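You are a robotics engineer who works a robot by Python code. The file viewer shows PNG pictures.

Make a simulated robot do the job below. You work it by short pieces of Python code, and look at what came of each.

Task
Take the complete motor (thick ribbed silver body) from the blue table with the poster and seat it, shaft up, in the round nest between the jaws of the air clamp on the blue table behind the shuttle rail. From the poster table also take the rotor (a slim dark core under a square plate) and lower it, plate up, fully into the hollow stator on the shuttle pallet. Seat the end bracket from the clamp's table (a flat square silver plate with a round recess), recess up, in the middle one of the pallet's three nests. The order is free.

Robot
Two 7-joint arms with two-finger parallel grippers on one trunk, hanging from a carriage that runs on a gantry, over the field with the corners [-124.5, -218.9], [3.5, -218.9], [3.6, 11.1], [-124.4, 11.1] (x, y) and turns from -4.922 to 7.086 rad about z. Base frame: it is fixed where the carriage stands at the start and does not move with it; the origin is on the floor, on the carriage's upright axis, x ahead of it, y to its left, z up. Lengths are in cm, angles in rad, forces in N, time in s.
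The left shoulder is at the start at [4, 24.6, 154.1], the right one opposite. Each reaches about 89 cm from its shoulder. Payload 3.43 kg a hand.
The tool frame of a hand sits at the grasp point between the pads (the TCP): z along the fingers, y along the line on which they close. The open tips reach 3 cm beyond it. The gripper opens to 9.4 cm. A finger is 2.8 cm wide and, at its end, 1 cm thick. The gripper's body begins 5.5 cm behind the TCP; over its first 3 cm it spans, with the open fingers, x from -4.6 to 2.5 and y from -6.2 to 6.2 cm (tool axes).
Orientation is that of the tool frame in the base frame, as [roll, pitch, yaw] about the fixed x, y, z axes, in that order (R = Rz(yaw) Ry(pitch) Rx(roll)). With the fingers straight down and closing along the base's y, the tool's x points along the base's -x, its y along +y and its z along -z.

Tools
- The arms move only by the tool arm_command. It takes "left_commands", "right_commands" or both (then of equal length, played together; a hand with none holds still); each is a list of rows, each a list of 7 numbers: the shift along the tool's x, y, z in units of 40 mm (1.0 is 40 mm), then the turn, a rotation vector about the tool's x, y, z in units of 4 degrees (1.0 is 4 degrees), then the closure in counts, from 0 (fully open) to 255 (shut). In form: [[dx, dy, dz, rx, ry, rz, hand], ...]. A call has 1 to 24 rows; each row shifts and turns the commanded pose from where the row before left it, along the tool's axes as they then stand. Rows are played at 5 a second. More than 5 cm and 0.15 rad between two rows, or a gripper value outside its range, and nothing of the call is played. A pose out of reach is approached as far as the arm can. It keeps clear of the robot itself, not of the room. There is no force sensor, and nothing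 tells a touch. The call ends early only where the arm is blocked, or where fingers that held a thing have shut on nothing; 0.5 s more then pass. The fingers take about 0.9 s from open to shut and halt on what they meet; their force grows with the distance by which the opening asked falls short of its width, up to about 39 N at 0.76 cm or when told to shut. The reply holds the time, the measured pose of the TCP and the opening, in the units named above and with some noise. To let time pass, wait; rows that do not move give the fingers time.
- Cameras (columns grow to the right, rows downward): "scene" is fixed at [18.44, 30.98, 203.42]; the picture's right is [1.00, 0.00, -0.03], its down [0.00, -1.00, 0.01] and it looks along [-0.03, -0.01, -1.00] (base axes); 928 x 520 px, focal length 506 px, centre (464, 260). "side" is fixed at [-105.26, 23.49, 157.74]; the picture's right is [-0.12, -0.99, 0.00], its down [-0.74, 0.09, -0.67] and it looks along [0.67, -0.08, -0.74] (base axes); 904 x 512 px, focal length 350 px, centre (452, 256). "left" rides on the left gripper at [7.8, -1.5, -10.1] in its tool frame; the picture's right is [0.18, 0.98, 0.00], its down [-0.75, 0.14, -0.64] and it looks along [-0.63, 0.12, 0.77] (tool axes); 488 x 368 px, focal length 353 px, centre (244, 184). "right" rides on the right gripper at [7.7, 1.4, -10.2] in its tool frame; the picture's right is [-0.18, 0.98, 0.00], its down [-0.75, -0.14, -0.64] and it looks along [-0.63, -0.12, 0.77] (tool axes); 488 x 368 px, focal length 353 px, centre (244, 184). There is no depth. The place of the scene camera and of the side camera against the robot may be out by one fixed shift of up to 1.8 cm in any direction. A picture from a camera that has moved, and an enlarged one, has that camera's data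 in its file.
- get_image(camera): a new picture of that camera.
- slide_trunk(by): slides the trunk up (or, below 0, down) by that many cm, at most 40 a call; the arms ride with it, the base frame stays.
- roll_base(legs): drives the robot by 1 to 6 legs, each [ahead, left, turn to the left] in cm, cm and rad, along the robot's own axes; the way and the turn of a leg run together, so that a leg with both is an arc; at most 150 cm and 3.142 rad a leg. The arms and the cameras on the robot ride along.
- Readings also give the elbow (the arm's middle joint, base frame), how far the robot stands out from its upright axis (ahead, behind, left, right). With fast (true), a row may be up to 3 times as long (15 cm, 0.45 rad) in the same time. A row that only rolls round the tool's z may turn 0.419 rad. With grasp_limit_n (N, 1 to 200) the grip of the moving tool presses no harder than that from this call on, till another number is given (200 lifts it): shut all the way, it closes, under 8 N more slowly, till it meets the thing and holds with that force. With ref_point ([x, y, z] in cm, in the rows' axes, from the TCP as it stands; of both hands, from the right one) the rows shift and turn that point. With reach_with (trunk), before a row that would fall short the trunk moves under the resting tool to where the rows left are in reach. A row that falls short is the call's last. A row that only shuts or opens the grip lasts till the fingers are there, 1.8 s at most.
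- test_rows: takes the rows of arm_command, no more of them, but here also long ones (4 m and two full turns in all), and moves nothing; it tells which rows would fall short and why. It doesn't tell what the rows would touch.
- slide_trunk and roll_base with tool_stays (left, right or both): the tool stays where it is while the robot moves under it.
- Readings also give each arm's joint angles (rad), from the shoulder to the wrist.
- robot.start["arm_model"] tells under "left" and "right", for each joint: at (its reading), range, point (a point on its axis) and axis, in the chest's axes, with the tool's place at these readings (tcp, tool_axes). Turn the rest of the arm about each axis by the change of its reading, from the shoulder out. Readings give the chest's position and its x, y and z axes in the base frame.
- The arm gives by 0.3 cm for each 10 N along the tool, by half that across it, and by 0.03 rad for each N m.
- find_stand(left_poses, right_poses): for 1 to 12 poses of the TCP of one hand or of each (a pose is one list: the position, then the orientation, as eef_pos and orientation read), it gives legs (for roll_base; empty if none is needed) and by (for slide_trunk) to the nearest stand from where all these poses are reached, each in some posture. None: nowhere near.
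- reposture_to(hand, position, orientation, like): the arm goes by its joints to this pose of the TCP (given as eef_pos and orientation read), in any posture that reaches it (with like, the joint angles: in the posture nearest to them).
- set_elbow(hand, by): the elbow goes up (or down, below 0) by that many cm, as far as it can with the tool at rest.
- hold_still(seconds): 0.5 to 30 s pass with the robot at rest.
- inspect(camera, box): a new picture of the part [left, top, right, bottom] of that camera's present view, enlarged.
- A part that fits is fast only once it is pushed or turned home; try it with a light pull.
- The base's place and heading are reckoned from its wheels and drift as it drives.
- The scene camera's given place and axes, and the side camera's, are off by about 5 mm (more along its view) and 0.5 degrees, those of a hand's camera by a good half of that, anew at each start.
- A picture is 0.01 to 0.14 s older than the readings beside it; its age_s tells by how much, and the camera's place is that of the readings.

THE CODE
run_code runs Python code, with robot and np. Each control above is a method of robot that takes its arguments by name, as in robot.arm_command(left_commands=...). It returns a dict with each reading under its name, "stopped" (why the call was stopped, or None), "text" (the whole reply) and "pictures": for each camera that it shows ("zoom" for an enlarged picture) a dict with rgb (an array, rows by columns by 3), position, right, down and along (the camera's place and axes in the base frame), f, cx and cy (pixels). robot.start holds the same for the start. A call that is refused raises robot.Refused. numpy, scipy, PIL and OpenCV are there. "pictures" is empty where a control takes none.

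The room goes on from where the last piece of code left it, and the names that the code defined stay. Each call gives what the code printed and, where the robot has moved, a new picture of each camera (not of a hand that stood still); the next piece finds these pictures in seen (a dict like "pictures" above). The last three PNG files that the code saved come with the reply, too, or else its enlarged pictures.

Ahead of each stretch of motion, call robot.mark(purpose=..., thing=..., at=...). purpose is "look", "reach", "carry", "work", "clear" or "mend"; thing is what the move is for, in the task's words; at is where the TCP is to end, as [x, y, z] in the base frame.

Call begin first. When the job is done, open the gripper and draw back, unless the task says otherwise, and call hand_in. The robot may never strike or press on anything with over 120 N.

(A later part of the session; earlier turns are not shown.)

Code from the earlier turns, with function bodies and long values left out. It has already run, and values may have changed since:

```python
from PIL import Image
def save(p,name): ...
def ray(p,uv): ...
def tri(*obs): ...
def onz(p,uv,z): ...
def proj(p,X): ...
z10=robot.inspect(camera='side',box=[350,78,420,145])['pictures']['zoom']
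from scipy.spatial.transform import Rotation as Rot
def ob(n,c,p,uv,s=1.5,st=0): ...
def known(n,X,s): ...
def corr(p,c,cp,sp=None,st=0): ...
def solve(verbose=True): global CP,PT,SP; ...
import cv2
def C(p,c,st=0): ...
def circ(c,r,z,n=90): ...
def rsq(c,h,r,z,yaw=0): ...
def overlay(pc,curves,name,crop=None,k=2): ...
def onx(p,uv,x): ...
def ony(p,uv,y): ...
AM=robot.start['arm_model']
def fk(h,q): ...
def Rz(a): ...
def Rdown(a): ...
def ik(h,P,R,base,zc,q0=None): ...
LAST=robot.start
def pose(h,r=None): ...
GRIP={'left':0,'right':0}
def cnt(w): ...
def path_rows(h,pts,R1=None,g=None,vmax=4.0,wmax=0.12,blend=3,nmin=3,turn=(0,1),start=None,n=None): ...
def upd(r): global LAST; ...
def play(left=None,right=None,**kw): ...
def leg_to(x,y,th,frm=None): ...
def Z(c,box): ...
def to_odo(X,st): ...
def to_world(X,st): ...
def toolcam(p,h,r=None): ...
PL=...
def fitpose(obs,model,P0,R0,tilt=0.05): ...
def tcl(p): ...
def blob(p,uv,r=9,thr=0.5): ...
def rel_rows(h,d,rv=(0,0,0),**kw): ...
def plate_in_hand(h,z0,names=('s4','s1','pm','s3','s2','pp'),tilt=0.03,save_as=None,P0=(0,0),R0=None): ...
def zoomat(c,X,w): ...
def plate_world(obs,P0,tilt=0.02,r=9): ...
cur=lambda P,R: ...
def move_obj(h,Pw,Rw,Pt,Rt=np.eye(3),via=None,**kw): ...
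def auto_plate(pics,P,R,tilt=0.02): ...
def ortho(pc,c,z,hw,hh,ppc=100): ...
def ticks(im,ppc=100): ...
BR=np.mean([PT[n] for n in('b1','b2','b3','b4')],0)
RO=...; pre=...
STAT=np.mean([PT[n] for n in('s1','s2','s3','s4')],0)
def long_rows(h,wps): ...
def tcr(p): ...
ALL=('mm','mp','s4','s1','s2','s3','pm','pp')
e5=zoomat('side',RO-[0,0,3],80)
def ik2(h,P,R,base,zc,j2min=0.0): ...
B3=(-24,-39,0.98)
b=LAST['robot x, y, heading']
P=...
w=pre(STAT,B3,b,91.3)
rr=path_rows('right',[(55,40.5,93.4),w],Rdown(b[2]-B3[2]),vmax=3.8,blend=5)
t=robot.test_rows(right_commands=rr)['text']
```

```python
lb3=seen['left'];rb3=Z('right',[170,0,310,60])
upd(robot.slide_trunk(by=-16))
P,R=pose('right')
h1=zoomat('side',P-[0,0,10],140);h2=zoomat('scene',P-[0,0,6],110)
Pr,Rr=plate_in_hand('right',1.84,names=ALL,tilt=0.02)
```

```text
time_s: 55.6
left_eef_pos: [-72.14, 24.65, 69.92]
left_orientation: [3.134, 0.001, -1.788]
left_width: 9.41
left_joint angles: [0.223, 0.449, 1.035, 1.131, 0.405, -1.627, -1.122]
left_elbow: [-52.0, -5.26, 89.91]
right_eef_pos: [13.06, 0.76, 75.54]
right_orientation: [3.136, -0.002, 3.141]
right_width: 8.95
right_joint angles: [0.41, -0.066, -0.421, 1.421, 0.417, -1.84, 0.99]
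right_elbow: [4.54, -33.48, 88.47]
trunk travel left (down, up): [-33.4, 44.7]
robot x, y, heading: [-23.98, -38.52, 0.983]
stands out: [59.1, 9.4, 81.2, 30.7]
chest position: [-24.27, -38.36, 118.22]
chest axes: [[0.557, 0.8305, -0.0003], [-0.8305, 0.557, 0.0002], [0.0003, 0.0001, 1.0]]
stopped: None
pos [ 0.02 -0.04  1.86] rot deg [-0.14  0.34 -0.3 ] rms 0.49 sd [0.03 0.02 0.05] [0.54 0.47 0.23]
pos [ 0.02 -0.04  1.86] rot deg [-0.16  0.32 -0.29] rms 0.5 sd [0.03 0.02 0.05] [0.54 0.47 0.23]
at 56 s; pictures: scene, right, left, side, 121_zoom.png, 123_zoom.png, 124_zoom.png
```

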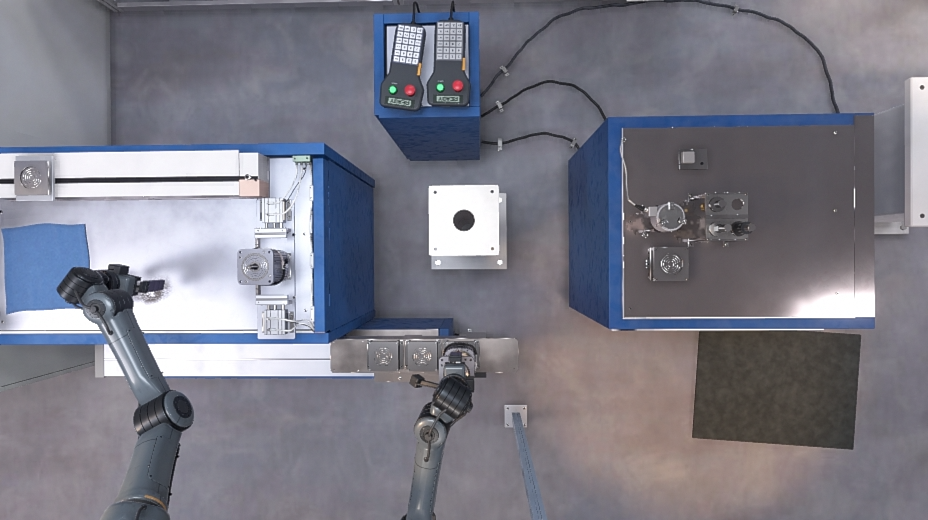

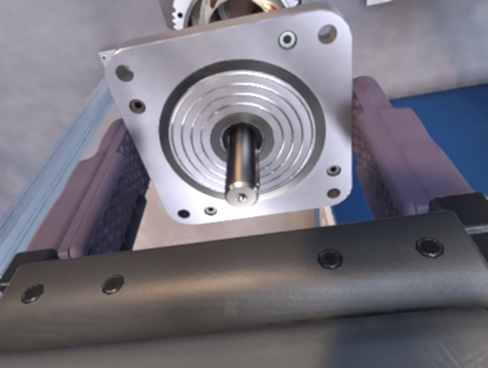

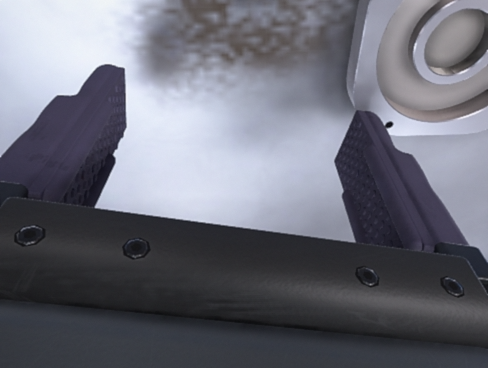

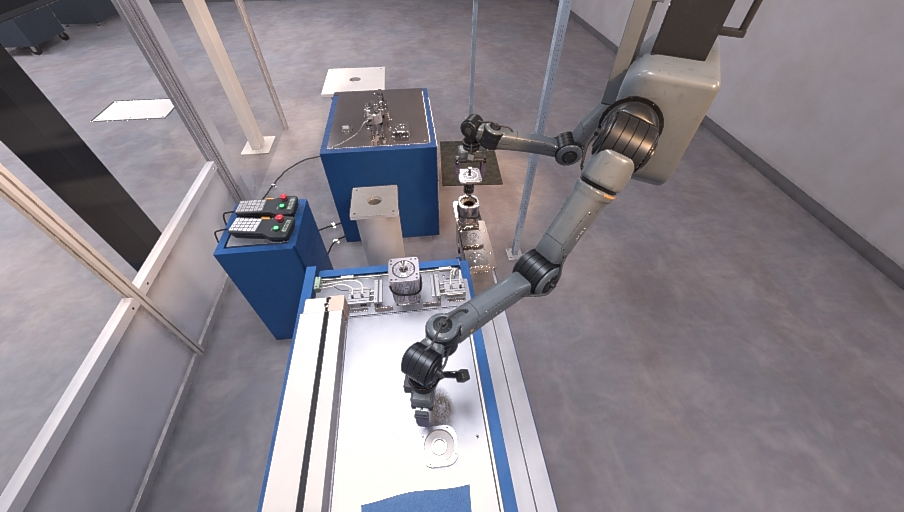

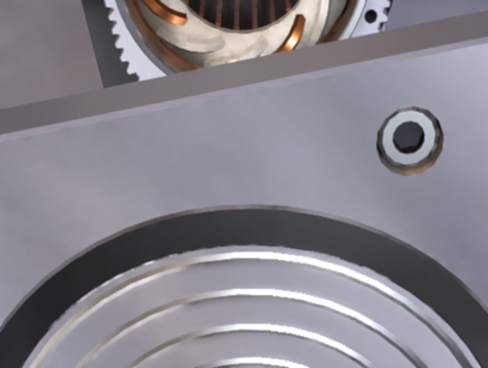

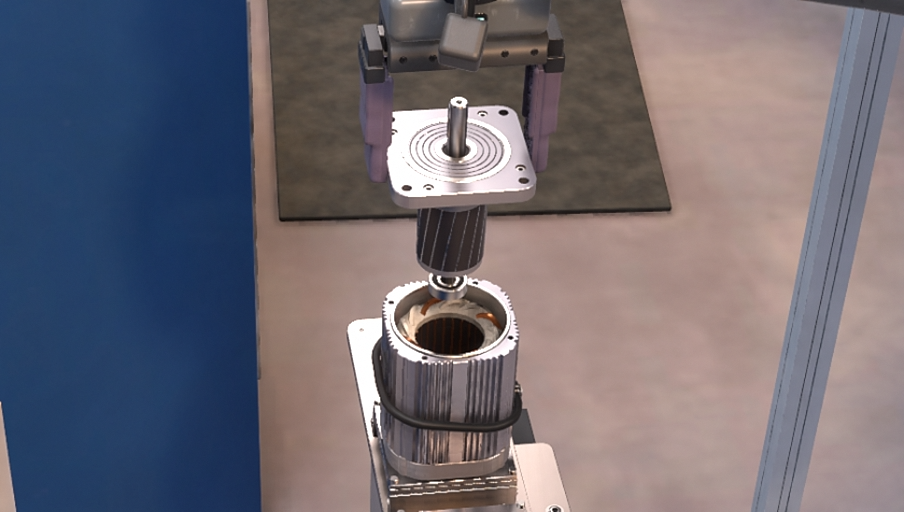

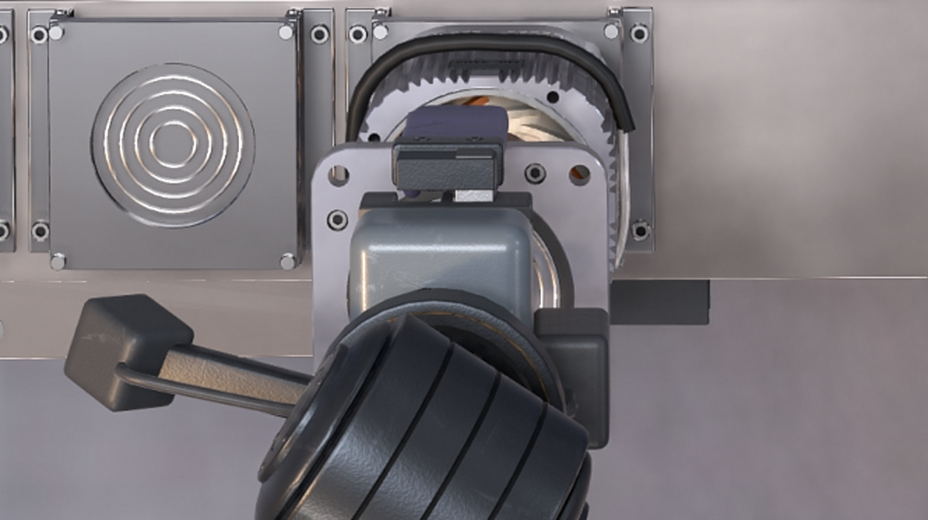

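```python
h3=zoomat('side',P-[0,0,8],85)
Pw,Rw=auto_plate([(h3,'side',['mp','mm','pm']),(h2,'scene',['s1','s2'])],tri((C(h1,'side'),(406,188)),(C(h2,'scene'),(338,176)))[0]+[3.64,-3.64,0],np.eye(3),tilt=0.01)
rcur=lambda P,R:[rsq((0,0),4.48,1.1,0)@R.T+P,circ((0,0),2.2,-8.35)@R.T+P,circ((0,0),1.27,-10.2)@R.T+P,circ((0,0),1.27,-11.0)@R.T+P,circ((0,0),.5,3.43)@R.T+P,circ(STAT,4.0,STAT[2])]
overlay(C(h3,'side'),rcur(Pw,Rw),'o1.png',(300,10,630,500),2)
overlay(C(h2,'scene'),[rcur(Pw,Rw)[0],circ(STAT,4.0,STAT[2])],'o2.png',(290,20,660,380),2)
```

```text
pos [13.04  0.68 73.81] rot deg [-0.27  0.39  0.22] rms 1.39 sd [0.02 0.02 0.03] [0.38 0.36 0.25]
pos [13.04  0.67 73.81] rot deg [-0.35  0.47  0.26] rms 1.58 sd [0.02 0.02 0.03] [0.38 0.36 0.25]
[('mp', [0.6, 0.5]), ('mm', [-4.2, 0.5]), ('pm', [-0.4, -0.3]), ('s1', [-0.4, 2.3]), ('s2', [0.2, 0.9])]
at 56 s; pictures: o1.png, o2.png
```

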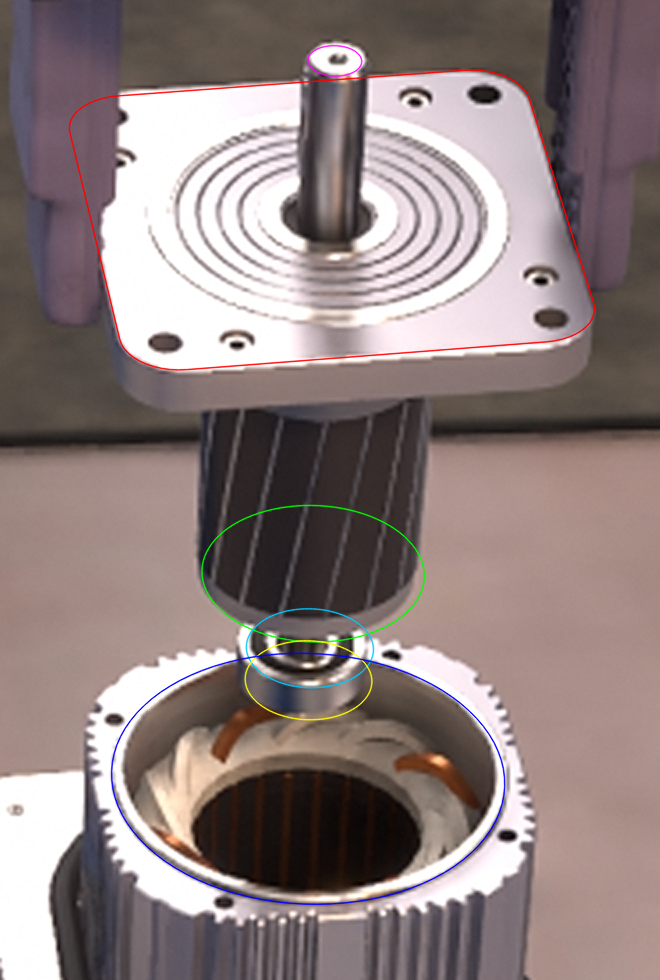

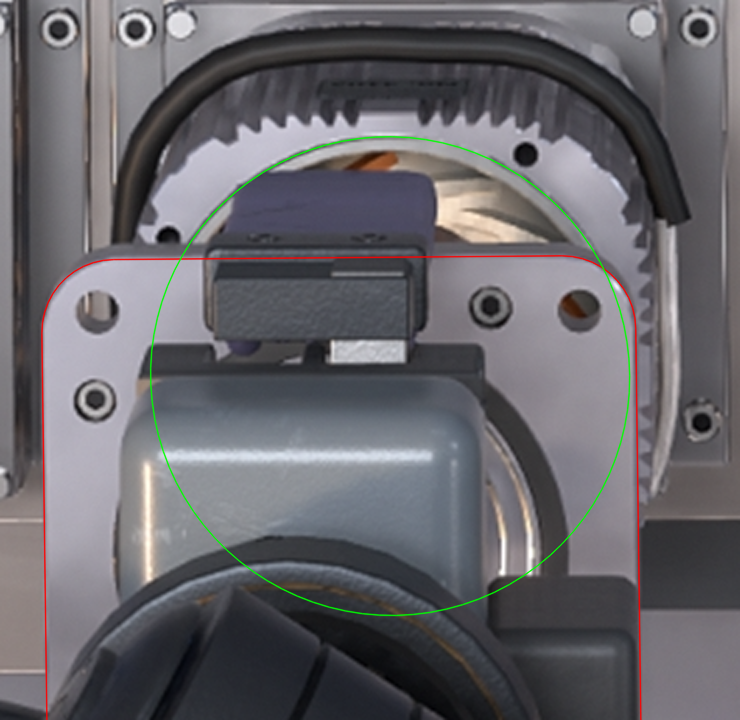

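```python
PL['brg']=(0,0,-10.15)
def U(u,o,k=2): return (np.array(u,float)+.5)/k-.5+np.array(o)
ps=C(h3,'side');pc=C(h2,'scene')
oo=[(ps,n,U(u,(300,10))) for n,u in dict(mp=(165,342),mm=(550,317),pm=(485,94),top=(338,59),brg=(302.5,643)).items()]
oo+=[(pc,n,U(u,(290,20))) for n,u in dict(mp=(97,311),pp=(579,309),s1=(95,399),s2=(491,306)).items()]
Pw,Rw=fitpose(oo,PL,Pw,np.eye(3),0.01)
print([(n,np.round(proj(p,Rw@np.array(PL[n])+Pw)-u,1).tolist()) for p,n,u in oo])
print('stator holes',[np.round(proj(ps,PT[n])-U(u,(300,10)),1).tolist() for n,u in dict(s1=(224,902),s2=(114,719),s3=(391,655),s4=(508,836)).items()])
rr=move_obj('right',Pw,Rw,(STAT[0],STAT[1],68.7),via=[(0,0,2.8)],vmax=1.8)
t=robot.test_rows(right_commands=rr+rel_rows('right',[0,0,8.2],n=6))['text'];print(t)
if t.startswith('every row'):
    play(right=rr)
    h4=zoomat('side',(13.2,.45,65),85);h5=zoomat('scene',(13.2,.45,66),110)
    Pe=np.array([STAT[0],STAT[1],68.7])
    overlay(C(h4,'side'),[rcur(Pe,np.eye(3))[i] for i in(0,1,4)],'o1.png',(300,60,630,460),2)
    overlay(C(h5,'scene'),[rcur(Pe,np.eye(3))[0]],'o2.png',(290,20,660,380),2)
```

```text
pos [13.03  0.7  73.83] rot deg [0.25 0.05 0.01] rms 0.67 sd [0.02 0.01 0.02] [0.18 0.23 0.19]
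[('mp', [-0.8, 0.1]), ('mm', [-0.5, -0.1]), ('pm', [-1.0, -0.1]), ('top', [-1.5, 0.8]), ('brg', [-0.1, 0.1]), ('mp', [0.1, 0.6]), ('pp', [0.4, 1.0]), ('s1', [-0.5, 0.9]), ('s2', [-0.1, 0.7])]
stator holes [[-1.1, -0.5], [-0.5, -0.4], [-0.5, 0.2], [-1.2, -0.6]]
every row is in reach
time_s: 57.7
left_eef_pos: [-72.05, 24.56, 69.74]
left_orientation: [3.137, 0.002, -1.788]
left_width: 9.41
left_joint angles: [0.223, 0.447, 1.035, 1.131, 0.405, -1.627, -1.122]
left_elbow: [-52.0, -5.26, 89.91]
right_eef_pos: [13.51, 0.56, 70.49]
right_orientation: [3.136, -0.002, 3.141]
right_width: 8.95
right_joint angles: [0.379, -0.099, -0.375, 1.306, 0.408, -1.698, 0.96]
right_elbow: [3.18, -33.91, 87.8]
right joints allow a turn about the tool's z of: [2.967, -5.585]
trunk travel left (down, up): [-33.4, 44.7]
robot x, y, heading: [-23.98, -38.52, 0.983]
stands out: [59.1, 9.4, 81.2, 30.9]
chest position: [-24.26, -38.37, 118.22]
chest axes: [[0.557, 0.8305, -0.0003], [-0.8305, 0.557, 0.0001], [0.0003, 0.0002, 1.0]]
stopped: None
at 58 s; pictures: scene, right, side, o1.png, o2.png
```

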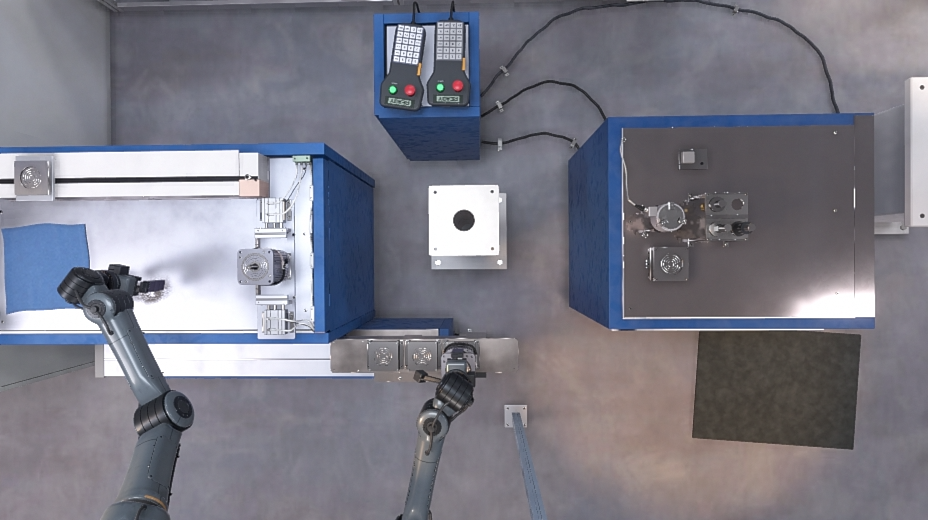

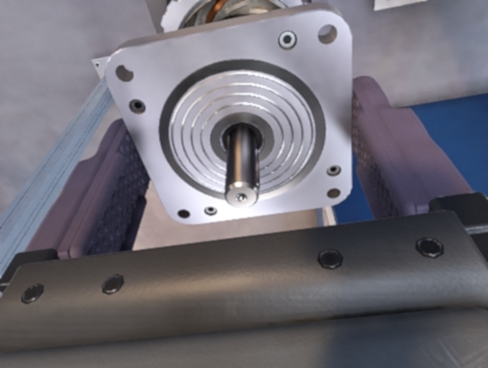

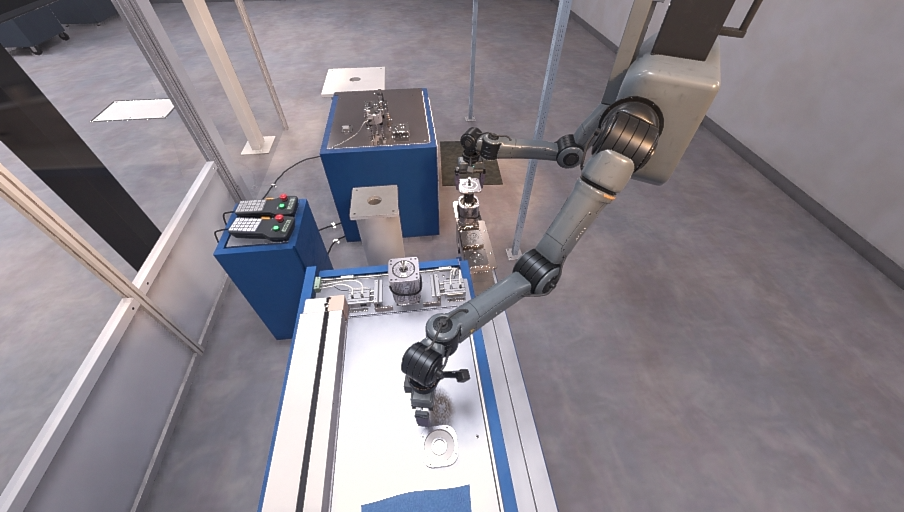

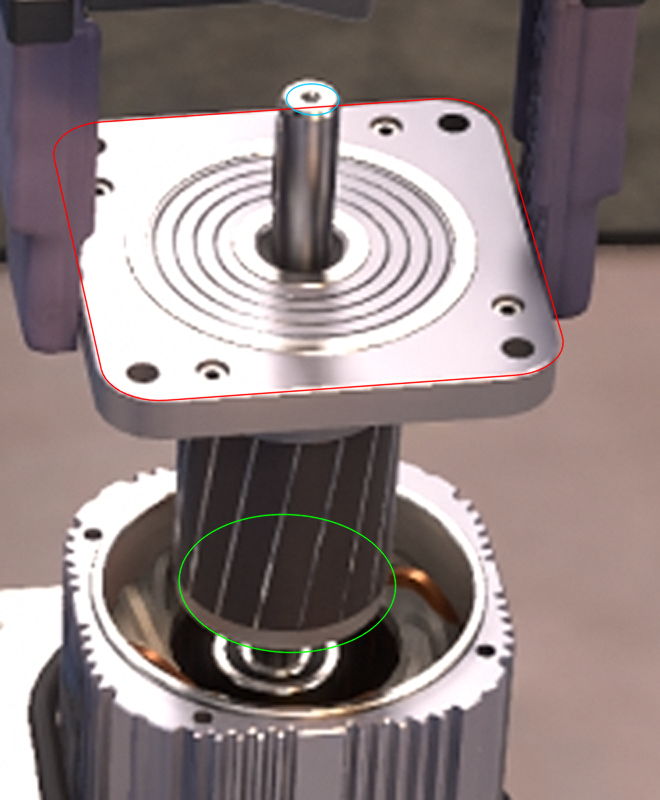

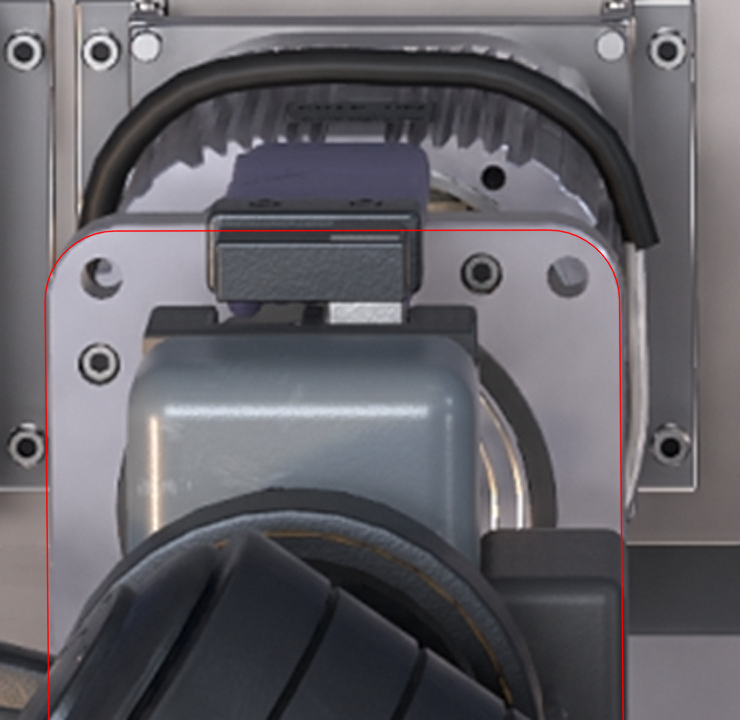

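```python
ps=C(h4,'side');pc=C(h5,'scene')
oo=[(ps,n,U(u,(300,60))) for n,u in dict(mp=(142,372),mm=(518,348),pm=(454,123),top=(311,97),brg=(275.5,648)).items()]
oo+=[(pc,n,U(u,(290,20))) for n,u in dict(mp=(101,277),pp=(567,276),s1=(99,363),s2=(482,272)).items()]
Pw,Rw=fitpose(oo,PL,Pe,np.eye(3),0.01)
print([(n,np.round(proj(p,Rw@np.array(PL[n])+Pw)-u,1).tolist()) for p,n,u in oo])
rv=Rot.from_matrix(Rw).as_rotvec();rv[1]=0;rv[2]=0
rr=move_obj('right',Pw,Rot.from_rotvec(rv).as_matrix(),(STAT[0],STAT[1],60.75),via=[(0,0,7.0)],n=10,blend=.5)
play(right=rr)
Pr,Rr=plate_in_hand('right',1.84,names=ALL,tilt=0.02)
h6=zoomat('side',(13.2,.45,60),85);h7=zoomat('scene',(13.2,.45,61),110)
Pe=np.array([STAT[0],STAT[1],61.0])
overlay(C(h6,'side'),[rcur(Pe,np.eye(3))[i] for i in(0,4)],'o1.png',(280,60,630,460),2)
overlay(C(h7,'scene'),[rcur(Pe,np.eye(3))[0]],'o2.png',(290,20,660,380),2)
```

```text
pos [13.25  0.55 68.69] rot deg [ 0.35 -0.23  0.01] rms 0.71 sd [0.02 0.01 0.03] [0.19 0.24 0.2 ]
[('mp', [-0.5, 0.3]), ('mm', [-1.1, -0.3]), ('pm', [-1.0, -0.6]), ('top', [-1.4, 0.7]), ('brg', [-0.2, 0.7]), ('mp', [0.0, 0.8]), ('pp', [0.4, 0.9]), ('s1', [-0.5, 0.6]), ('s2', [-0.1, 1.1])]
time_s: 59.9
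left_eef_pos: [-72.01, 24.51, 69.69]
left_orientation: [3.137, 0.0, -1.788]
left_width: 9.41
left_joint angles: [0.223, 0.447, 1.035, 1.129, 0.405, -1.625, -1.122]
left_elbow: [-52.0, -5.26, 89.91]
right_eef_pos: [13.45, 0.54, 62.94]
right_orientation: [-3.139, -0.002, -3.14]
right_width: 8.95
right_joint angles: [0.382, -0.161, -0.291, 1.066, 0.37, -1.475, 0.941]
right_elbow: [1.78, -32.76, 88.32]
right joints allow a turn about the tool's z of: [0.524, -6.283]
trunk travel left (down, up): [-33.4, 44.7]
robot x, y, heading: [-23.98, -38.53, 0.981]
stands out: [59.0, 9.4, 81.1, 31.2]
chest position: [-24.31, -38.52, 118.14]
chest axes: [[0.5571, 0.8304, -0.0004], [-0.8304, 0.5571, -0.0003], [0.0, 0.0005, 1.0]]
stopped: None
pos [ 0.02 -0.04  1.86] rot deg [-0.    0.45 -0.33] rms 0.51 sd [0.03 0.02 0.05] [0.54 0.46 0.23]
pos [ 0.02 -0.04  1.86] rot deg [ 0.01  0.47 -0.34] rms 0.51 sd [0.03 0.02 0.05] [0.54 0.46 0.23]
at 60 s; pictures: scene, right, side, o1.png, o2.png
```

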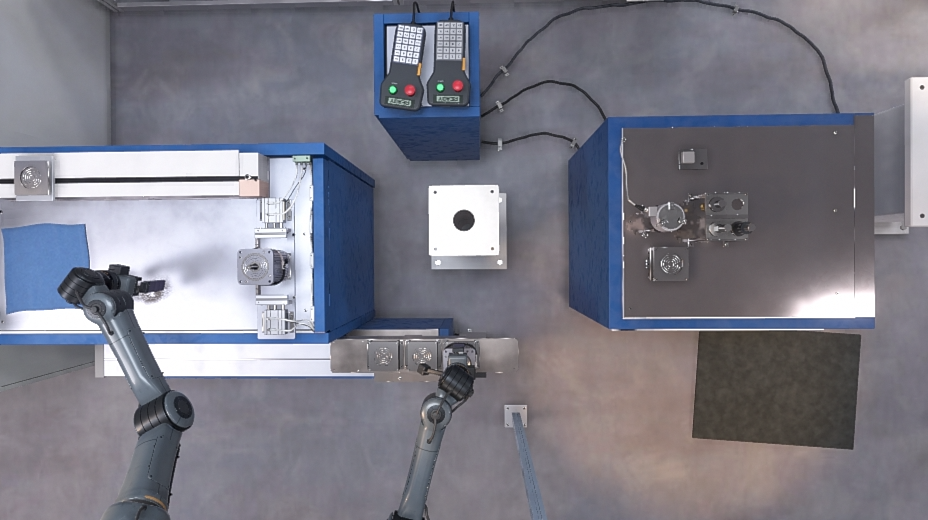

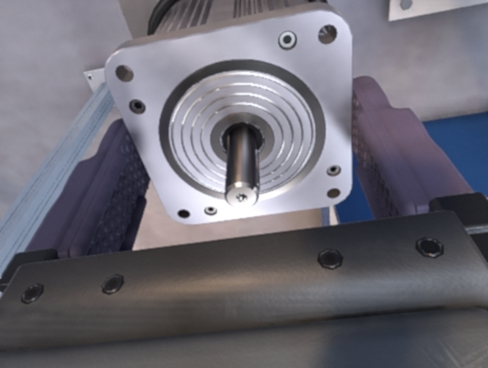

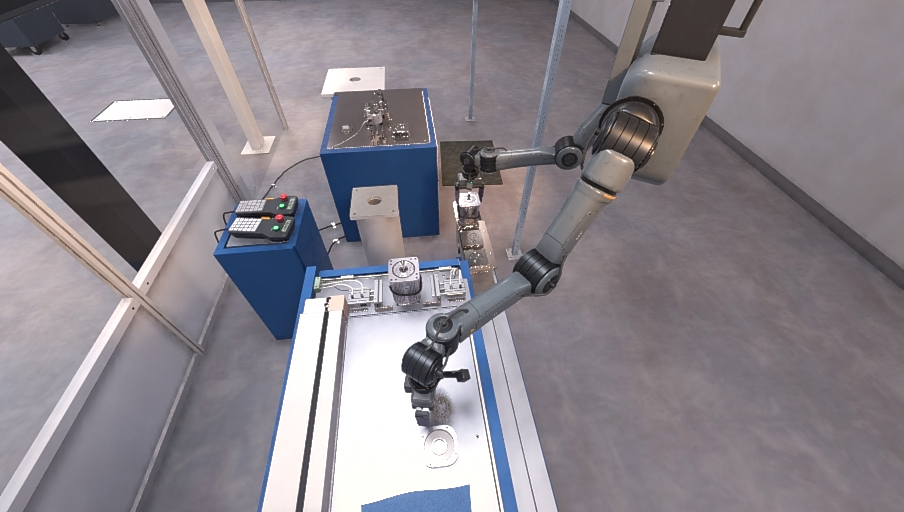

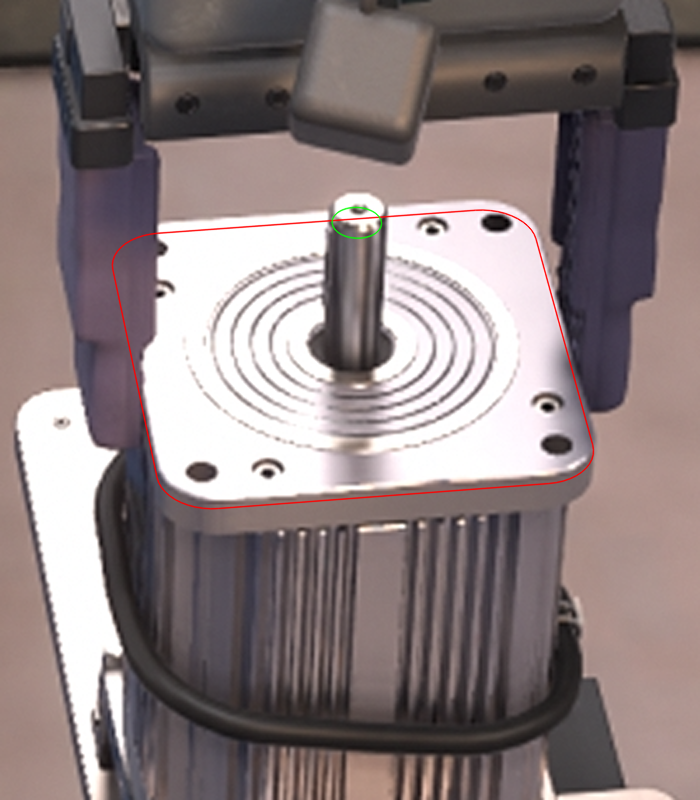

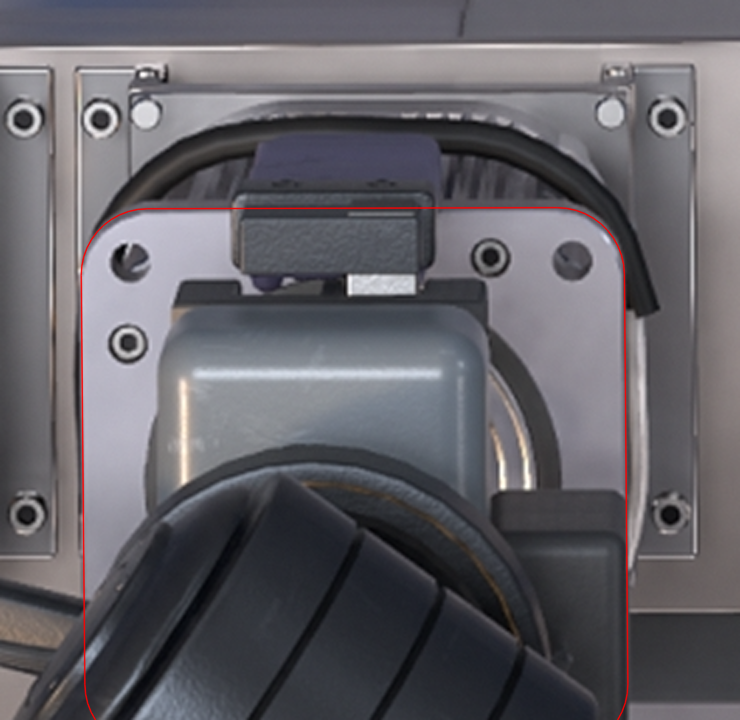

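```python
ps=C(h6,'side');pc=C(h7,'scene')
oo=[(ps,n,U(u,(280,60))) for n,u in dict(mp=(201,471),mm=(557,444),pm=(496,222),top=(359,208)).items()]
oo+=[(pc,n,U(u,(290,20))) for n,u in dict(mp=(131,262),pp=(572,261),s1=(128,343),s2=(490,257)).items()]
Pw,Rw=fitpose(oo,PL,Pe,np.eye(3),0.01)
def orthox(pc,x,yc,z0,z1,hw=5,ppc=60):
    ys=yc-np.arange(-hw,hw,1/ppc);zs=z1-np.arange(0,round((z1-z0)*ppc))/ppc;Y,Zz=np.meshgrid(ys,zs)
    uv=proj(pc,np.stack([np.full_like(Y,x),Y,Zz],-1)).astype(np.float32)
    im=cv2.remap(np.ascontiguousarray(pc['rgb']),uv[...,0],uv[...,1],cv2.INTER_CUBIC)
    for i in range(0,im.shape[0],ppc//2): cv2.line(im,(0,i),(20 if i%ppc==0 else 10,i),(255,0,0),1)
    return im
h8=zoomat('side',(11,.45,56),75)
MO=np.mean([PT[n] for n in('m_mm','m_mp','m_pm','m_pp')],0)
Image.fromarray(np.concatenate([orthox(C(h8,'side'),STAT[0]-4.36,STAT[1],Pw[2]-13,Pw[2]+1),orthox(C(z10,'side'),MO[0]-4.36,MO[1],MO[2]-13,MO[2]+1)],1)).save('o1.png')
h9=Z('right',[110,0,350,80]);Image.fromarray(h9['rgb'][:160]).resize((1464,480),Image.BICUBIC).save('o2.png')
```

```text
pos [13.21  0.46 61.31] rot deg [ 0.06 -0.    0.05] rms 0.58 sd [0.02 0.01 0.03] [0.36 0.38 0.22]
at 60 s; pictures: o1.png, o2.png
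```

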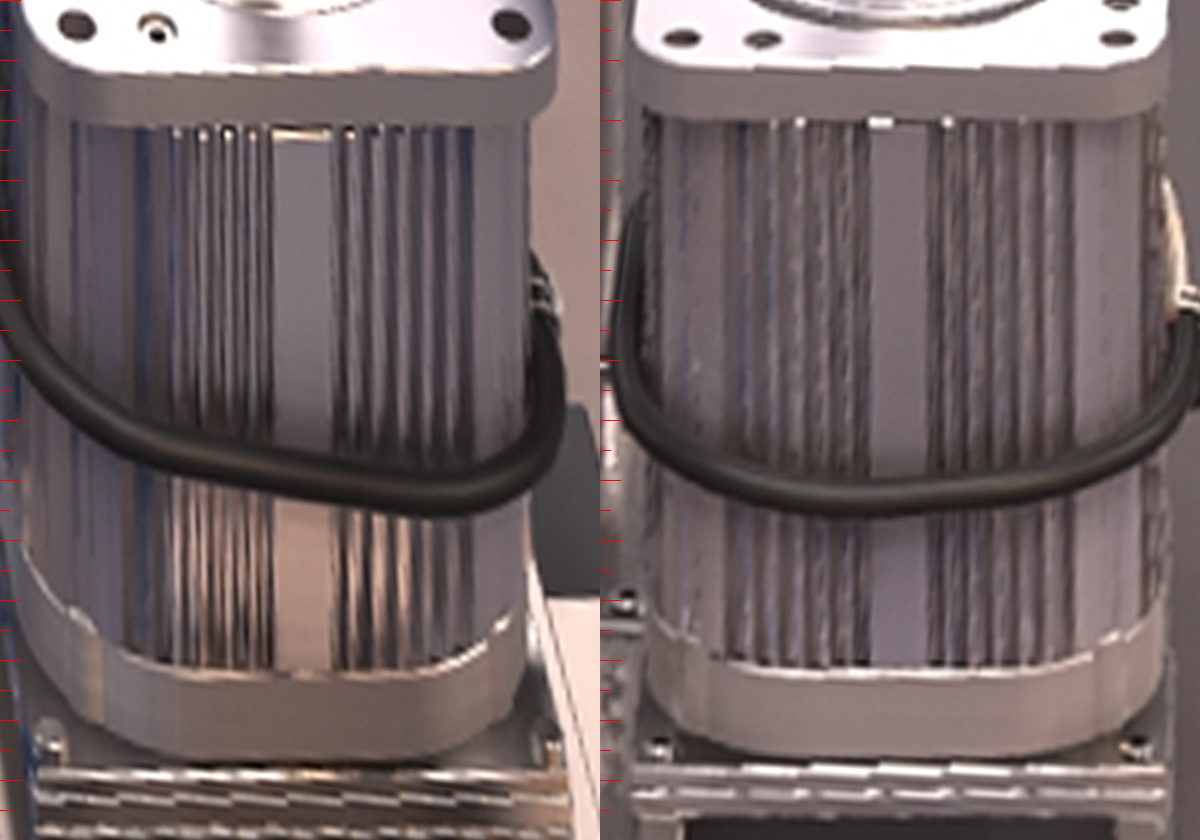

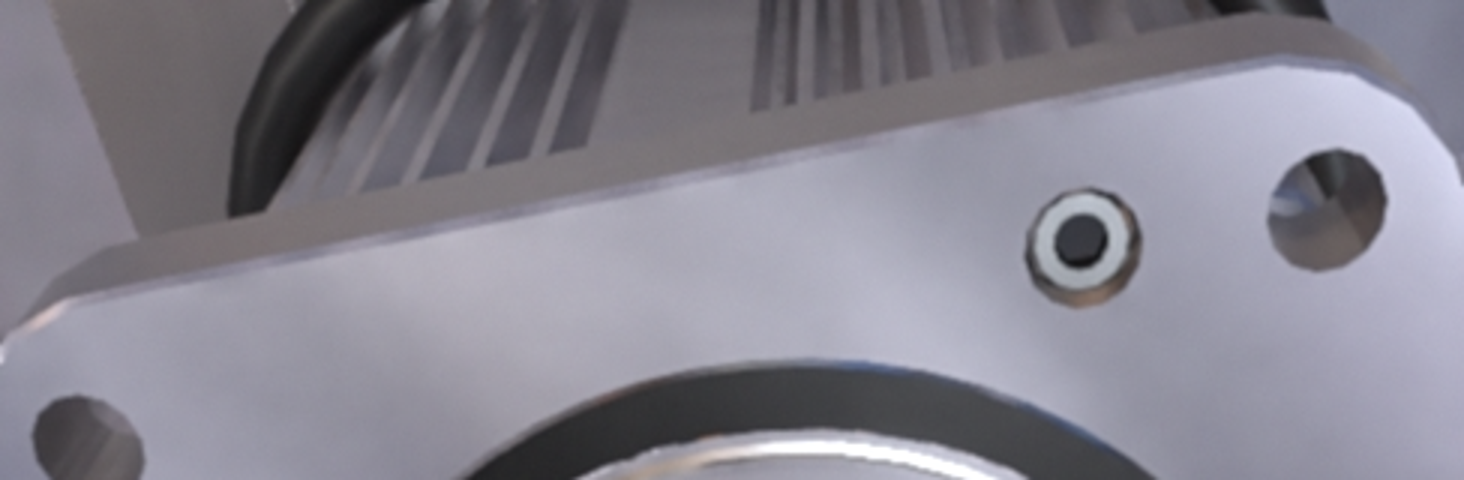

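```python
lb4=robot.get_image(camera='left')['pictures']['left']
def wcam(p,h):
    P,R=pose(h);t=(tcl if h=='left' else tcr)(p)
    return dict(t,position=P+R@t['position'],right=R@t['right'],down=R@t['down'],along=R@t['along'])
u=blob(lb4,(389,124),6);e_=onz(wcam(lb4,'left'),u,BR[2]);print(e_,PT['b1'])
print([onz(C(lb3,'left'),blob(lb3,u,4),BR[2]) for u in[(331,26),(408,5)]],PT['b4'])
BRo=BR+(e_-PT['b1'])
P,R=pose('right');GRIP['right']=0
rr=[[0,0,0,0,0,0,0]]+path_rows('right',[P+[0,0,9],(27,2,78)],vmax=3.5,blend=3.5)
t=robot.test_rows(right_commands=rr)['text'];print(len(rr),t)
rl=path_rows('left',[BRo+[0,0,3.8]],Rdown(np.pi/2),vmax=3)
t2=robot.test_rows(left_commands=rl+rel_rows('left',[0,0,2.2]))['text'];print(len(rl),t2)
if t.startswith('every row') and t2.startswith('every row'):
    robot.mark(purpose='clear',thing='rotor',at=[27,2,78])
    play(right=rr)
    robot.mark(purpose='reach',thing='end bracket',at=[float(BRo[0]),float(BRo[1]),66.9])
    play(left=rl)
    k1=robot.get_image(camera='left')['pictures']['left']
    Image.fromarray(k1['rgb'][:260]).resize((1464,780),Image.BICUBIC).save('o3.png')
    k2=zoomat('side',(11,.45,56),95);save(k2,'o1.png')
else: GRIP['right']=255
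```

```text
[-79.29  26.03  65.19] [-79.37  26.21  65.19]
[array([-79.32,  25.85,  65.19]), array([-85.26,  24.49,  65.19])] [-85.37  24.81  65.19]
11 every row is in reach
5 every row is in reach
time_s: 63.7
left_eef_pos: [-72.02, 24.59, 69.73]
left_orientation: [3.137, 0.002, -1.788]
left_width: 9.41
left_joint angles: [0.223, 0.447, 1.035, 1.131, 0.405, -1.627, -1.122]
left_elbow: [-52.0, -5.26, 89.91]
right_eef_pos: [26.68, 1.94, 77.35]
right_orientation: [-3.139, -0.002, -3.14]
right_width: 9.39
right_joint angles: [0.627, -0.035, -0.162, 1.134, 0.335, -1.775, 0.803]
right_elbow: [9.5, -29.14, 92.61]
right joints allow a turn about the tool's z of: [3.142, -1.047]
trunk travel left (down, up): [-33.4, 44.7]
robot x, y, heading: [-23.98, -38.52, 0.983]
stands out: [67.9, 9.4, 81.1, 30.5]
chest position: [-24.22, -38.49, 118.01]
chest axes: [[0.557, 0.8305, 0.0], [-0.8305, 0.557, 0.0], [0.0, 0.0, 1.0]]
stopped: None
time_s: 65.0
left_eef_pos: [-81.56, 22.38, 69.05]
left_orientation: [-3.136, 0.001, -1.571]
left_width: 9.41
left_joint angles: [0.244, 0.632, 1.218, 0.833, 0.379, -1.503, -1.075]
left_elbow: [-56.6, -2.84, 93.78]
right_eef_pos: [26.67, 1.94, 77.35]
right_orientation: [-3.139, -0.002, -3.14]
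right_width: 9.39
right_joint angles: [0.627, -0.035, -0.162, 1.136, 0.335, -1.775, 0.803]
right_elbow: [9.57, -29.13, 92.7]
left joints allow a turn about the tool's z of: [3.491, -5.061]
trunk travel left (down, up): [-33.4, 44.7]
robot x, y, heading: [-23.98, -38.53, 0.981]
stands out: [67.9, 9.4, 87.6, 30.5]
chest position: [-24.23, -38.49, 118.01]
chest axes: [[0.557, 0.8305, 0.0], [-0.8305, 0.557, 0.0002], [0.0001, -0.0001, 1.0]]
stopped: None
at 65 s; pictures: scene, right, left, side, o3.png, o1.png
```

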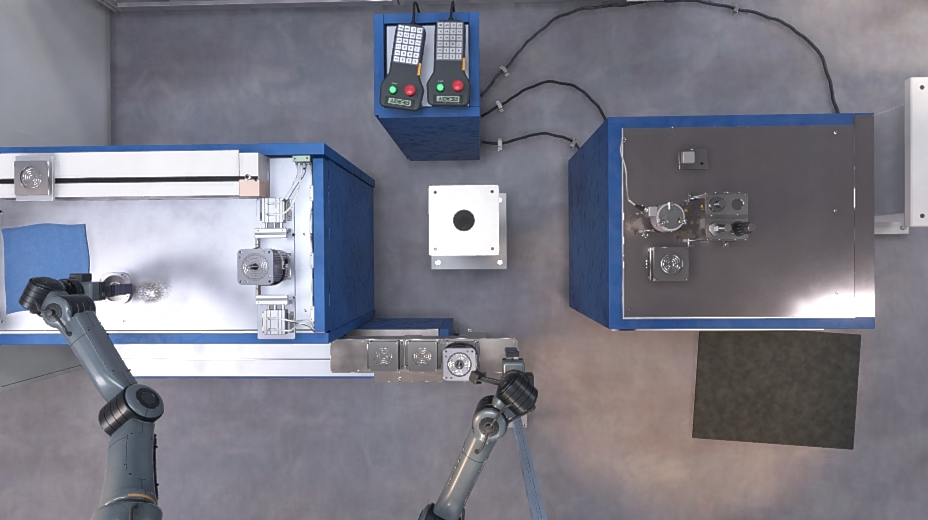

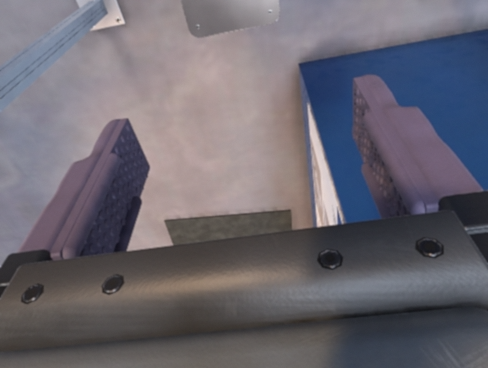

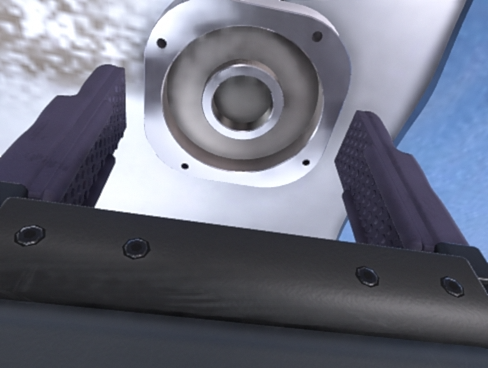

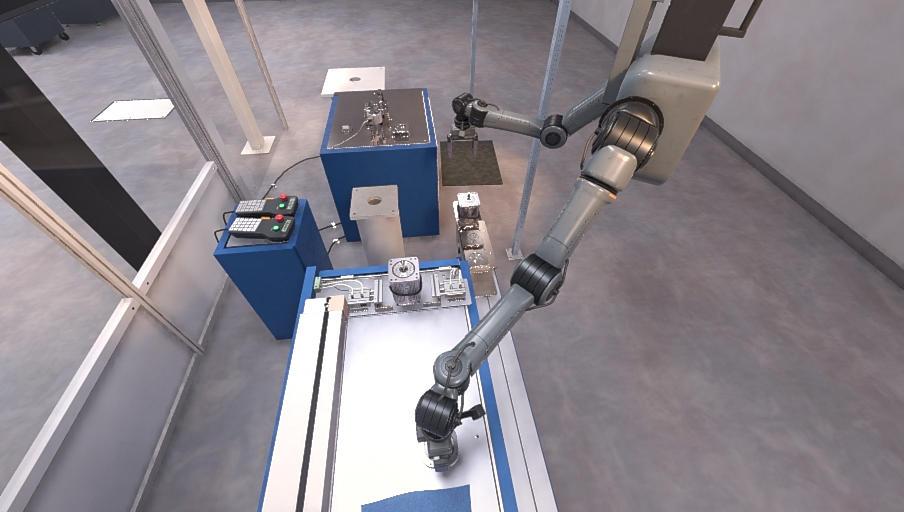

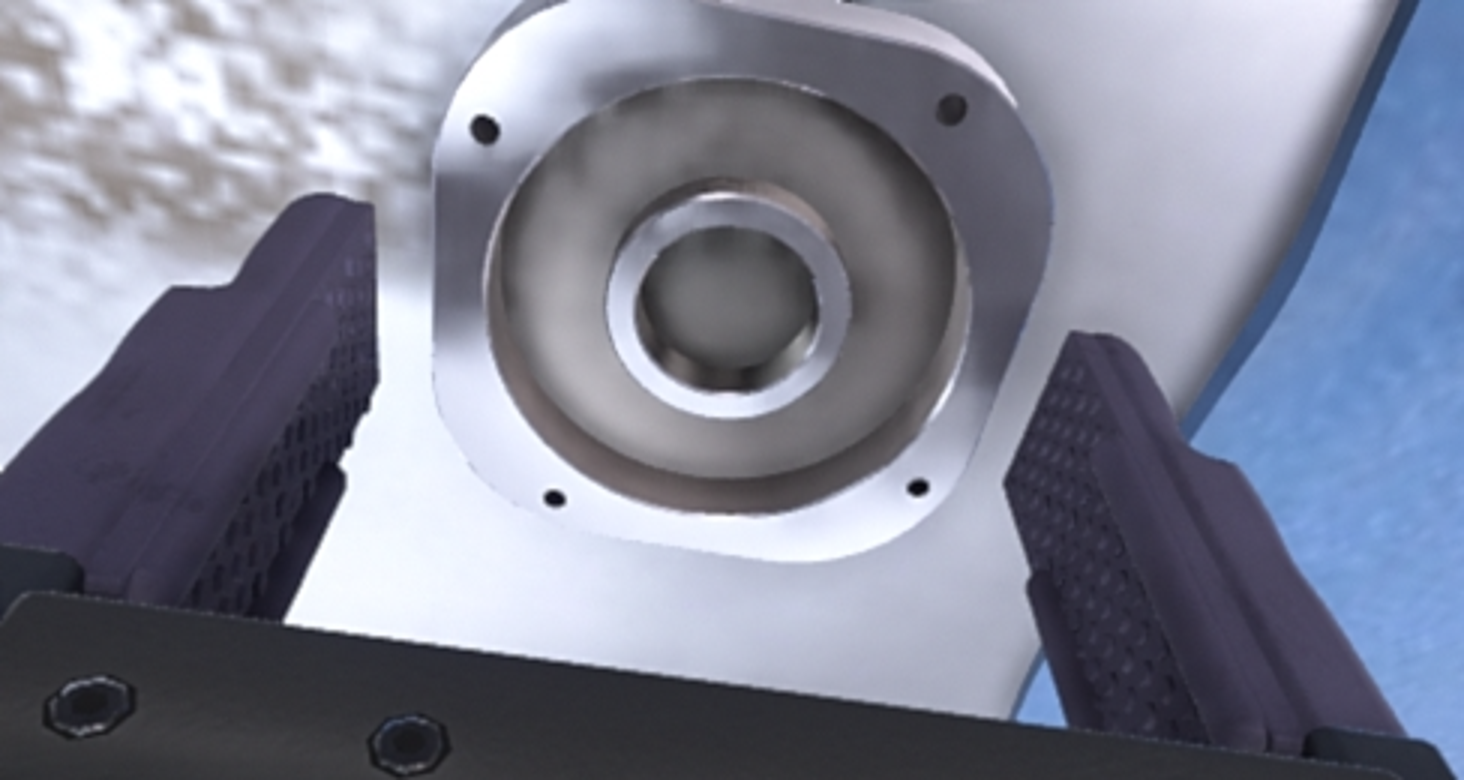

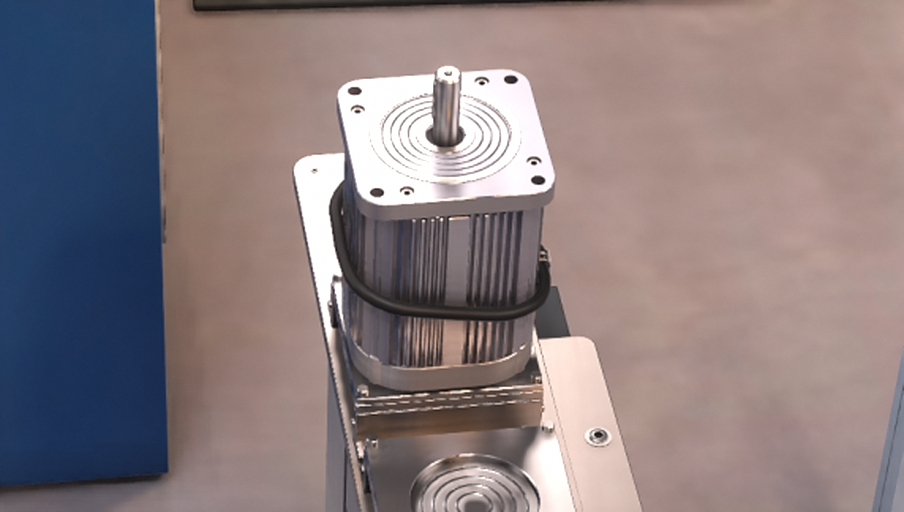

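```python
SN=('s1','s2','s3','s4')
pc=tcl(k1)
Pb,Rb=fitpose([(pc,n,blob(k1,np.array(u)/3,8,.5)) for n,u in dict(s4=(485,129),s1=(951,108),s2=(918,487),s3=(554,498)).items()],PL,(0,0,4),Rdown(0),0.005)
if abs(Pb[0])<.6 and abs(Pb[1])<.3 and 3.5<Pb[2]<4.4:
    play(left=rel_rows('left',[[Pb[0]-.04,Pb[1]+.02,0.4],[Pb[0]-.04,Pb[1]+.02,Pb[2]-1.8]],n=5,blend=.3)+[[0,0,0,0,0,0,255]])
    Pb,Rb=plate_in_hand('left',1.8,names=SN,tilt=0.01)
MID=np.mean([PT[n] for n in('p_mm','p_mp','p_pm','p_pp')],0);print(MID)
P,R=pose('left')
for ym,zm in[(15,74.5),(16.5,75)]:
  for ze in(72,66):
    print(ym,ze,robot.test_rows(left_commands=long_rows('left',[(P+[0,0,4],R),((-55,17,zm),Rdown(.9)),((-36,ym,zm),Rdown(.3)),((-20,10,zm-.5),Rdown(0)),((MID[0],MID[1],ze),Rdown(0))]))['text'])
```

```text
pos [0.04 0.13 3.95] rot deg [0.   0.02 0.08] rms 0.12 sd [0.04 0.02 0.08] [0.28 0.28 0.31]
time_s: 67.3
left_eef_pos: [-81.71, 22.39, 66.84]
left_orientation: [-3.141, 0.0, -1.571]
left_width: 8.73
left_joint angles: [0.262, 0.649, 1.234, 0.74, 0.351, -1.422, -1.061]
left_elbow: [-57.22, -2.6, 94.1]
right_eef_pos: [26.68, 1.94, 77.35]
right_orientation: [-3.139, -0.002, -3.14]
right_width: 9.39
right_joint angles: [0.627, -0.035, -0.162, 1.134, 0.335, -1.775, 0.803]
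right_elbow: [9.68, -29.57, 92.48]
left joints allow a turn about the tool's z of: [3.316, -4.712]
trunk travel left (down, up): [-33.4, 44.7]
robot x, y, heading: [-23.98, -38.52, 0.983]
stands out: [67.9, 9.4, 87.4, 30.5]
chest position: [-24.22, -38.49, 118.01]
chest axes: [[0.557, 0.8305, 0.0], [-0.8305, 0.557, 0.0001], [0.0001, 0.0, 1.0]]
stopped: None
pos [ 0.07 -0.01  1.81] rot deg [0.02 0.13 0.23] rms 0.11 sd [0.04 0.02 0.06] [0.49 0.46 0.31]
pos [ 0.07 -0.01  1.81] rot deg [0.02 0.13 0.23] rms 0.11 sd [0.04 0.02 0.06] [0.49 0.46 0.31]
[ 1.55  0.46 49.71]
15 72 every row is in reach
15 66 every row is in reach
16.5 72 every row is in reach
16.5 66 every row is in reach
at 67 s; pictures: scene, left, side
```

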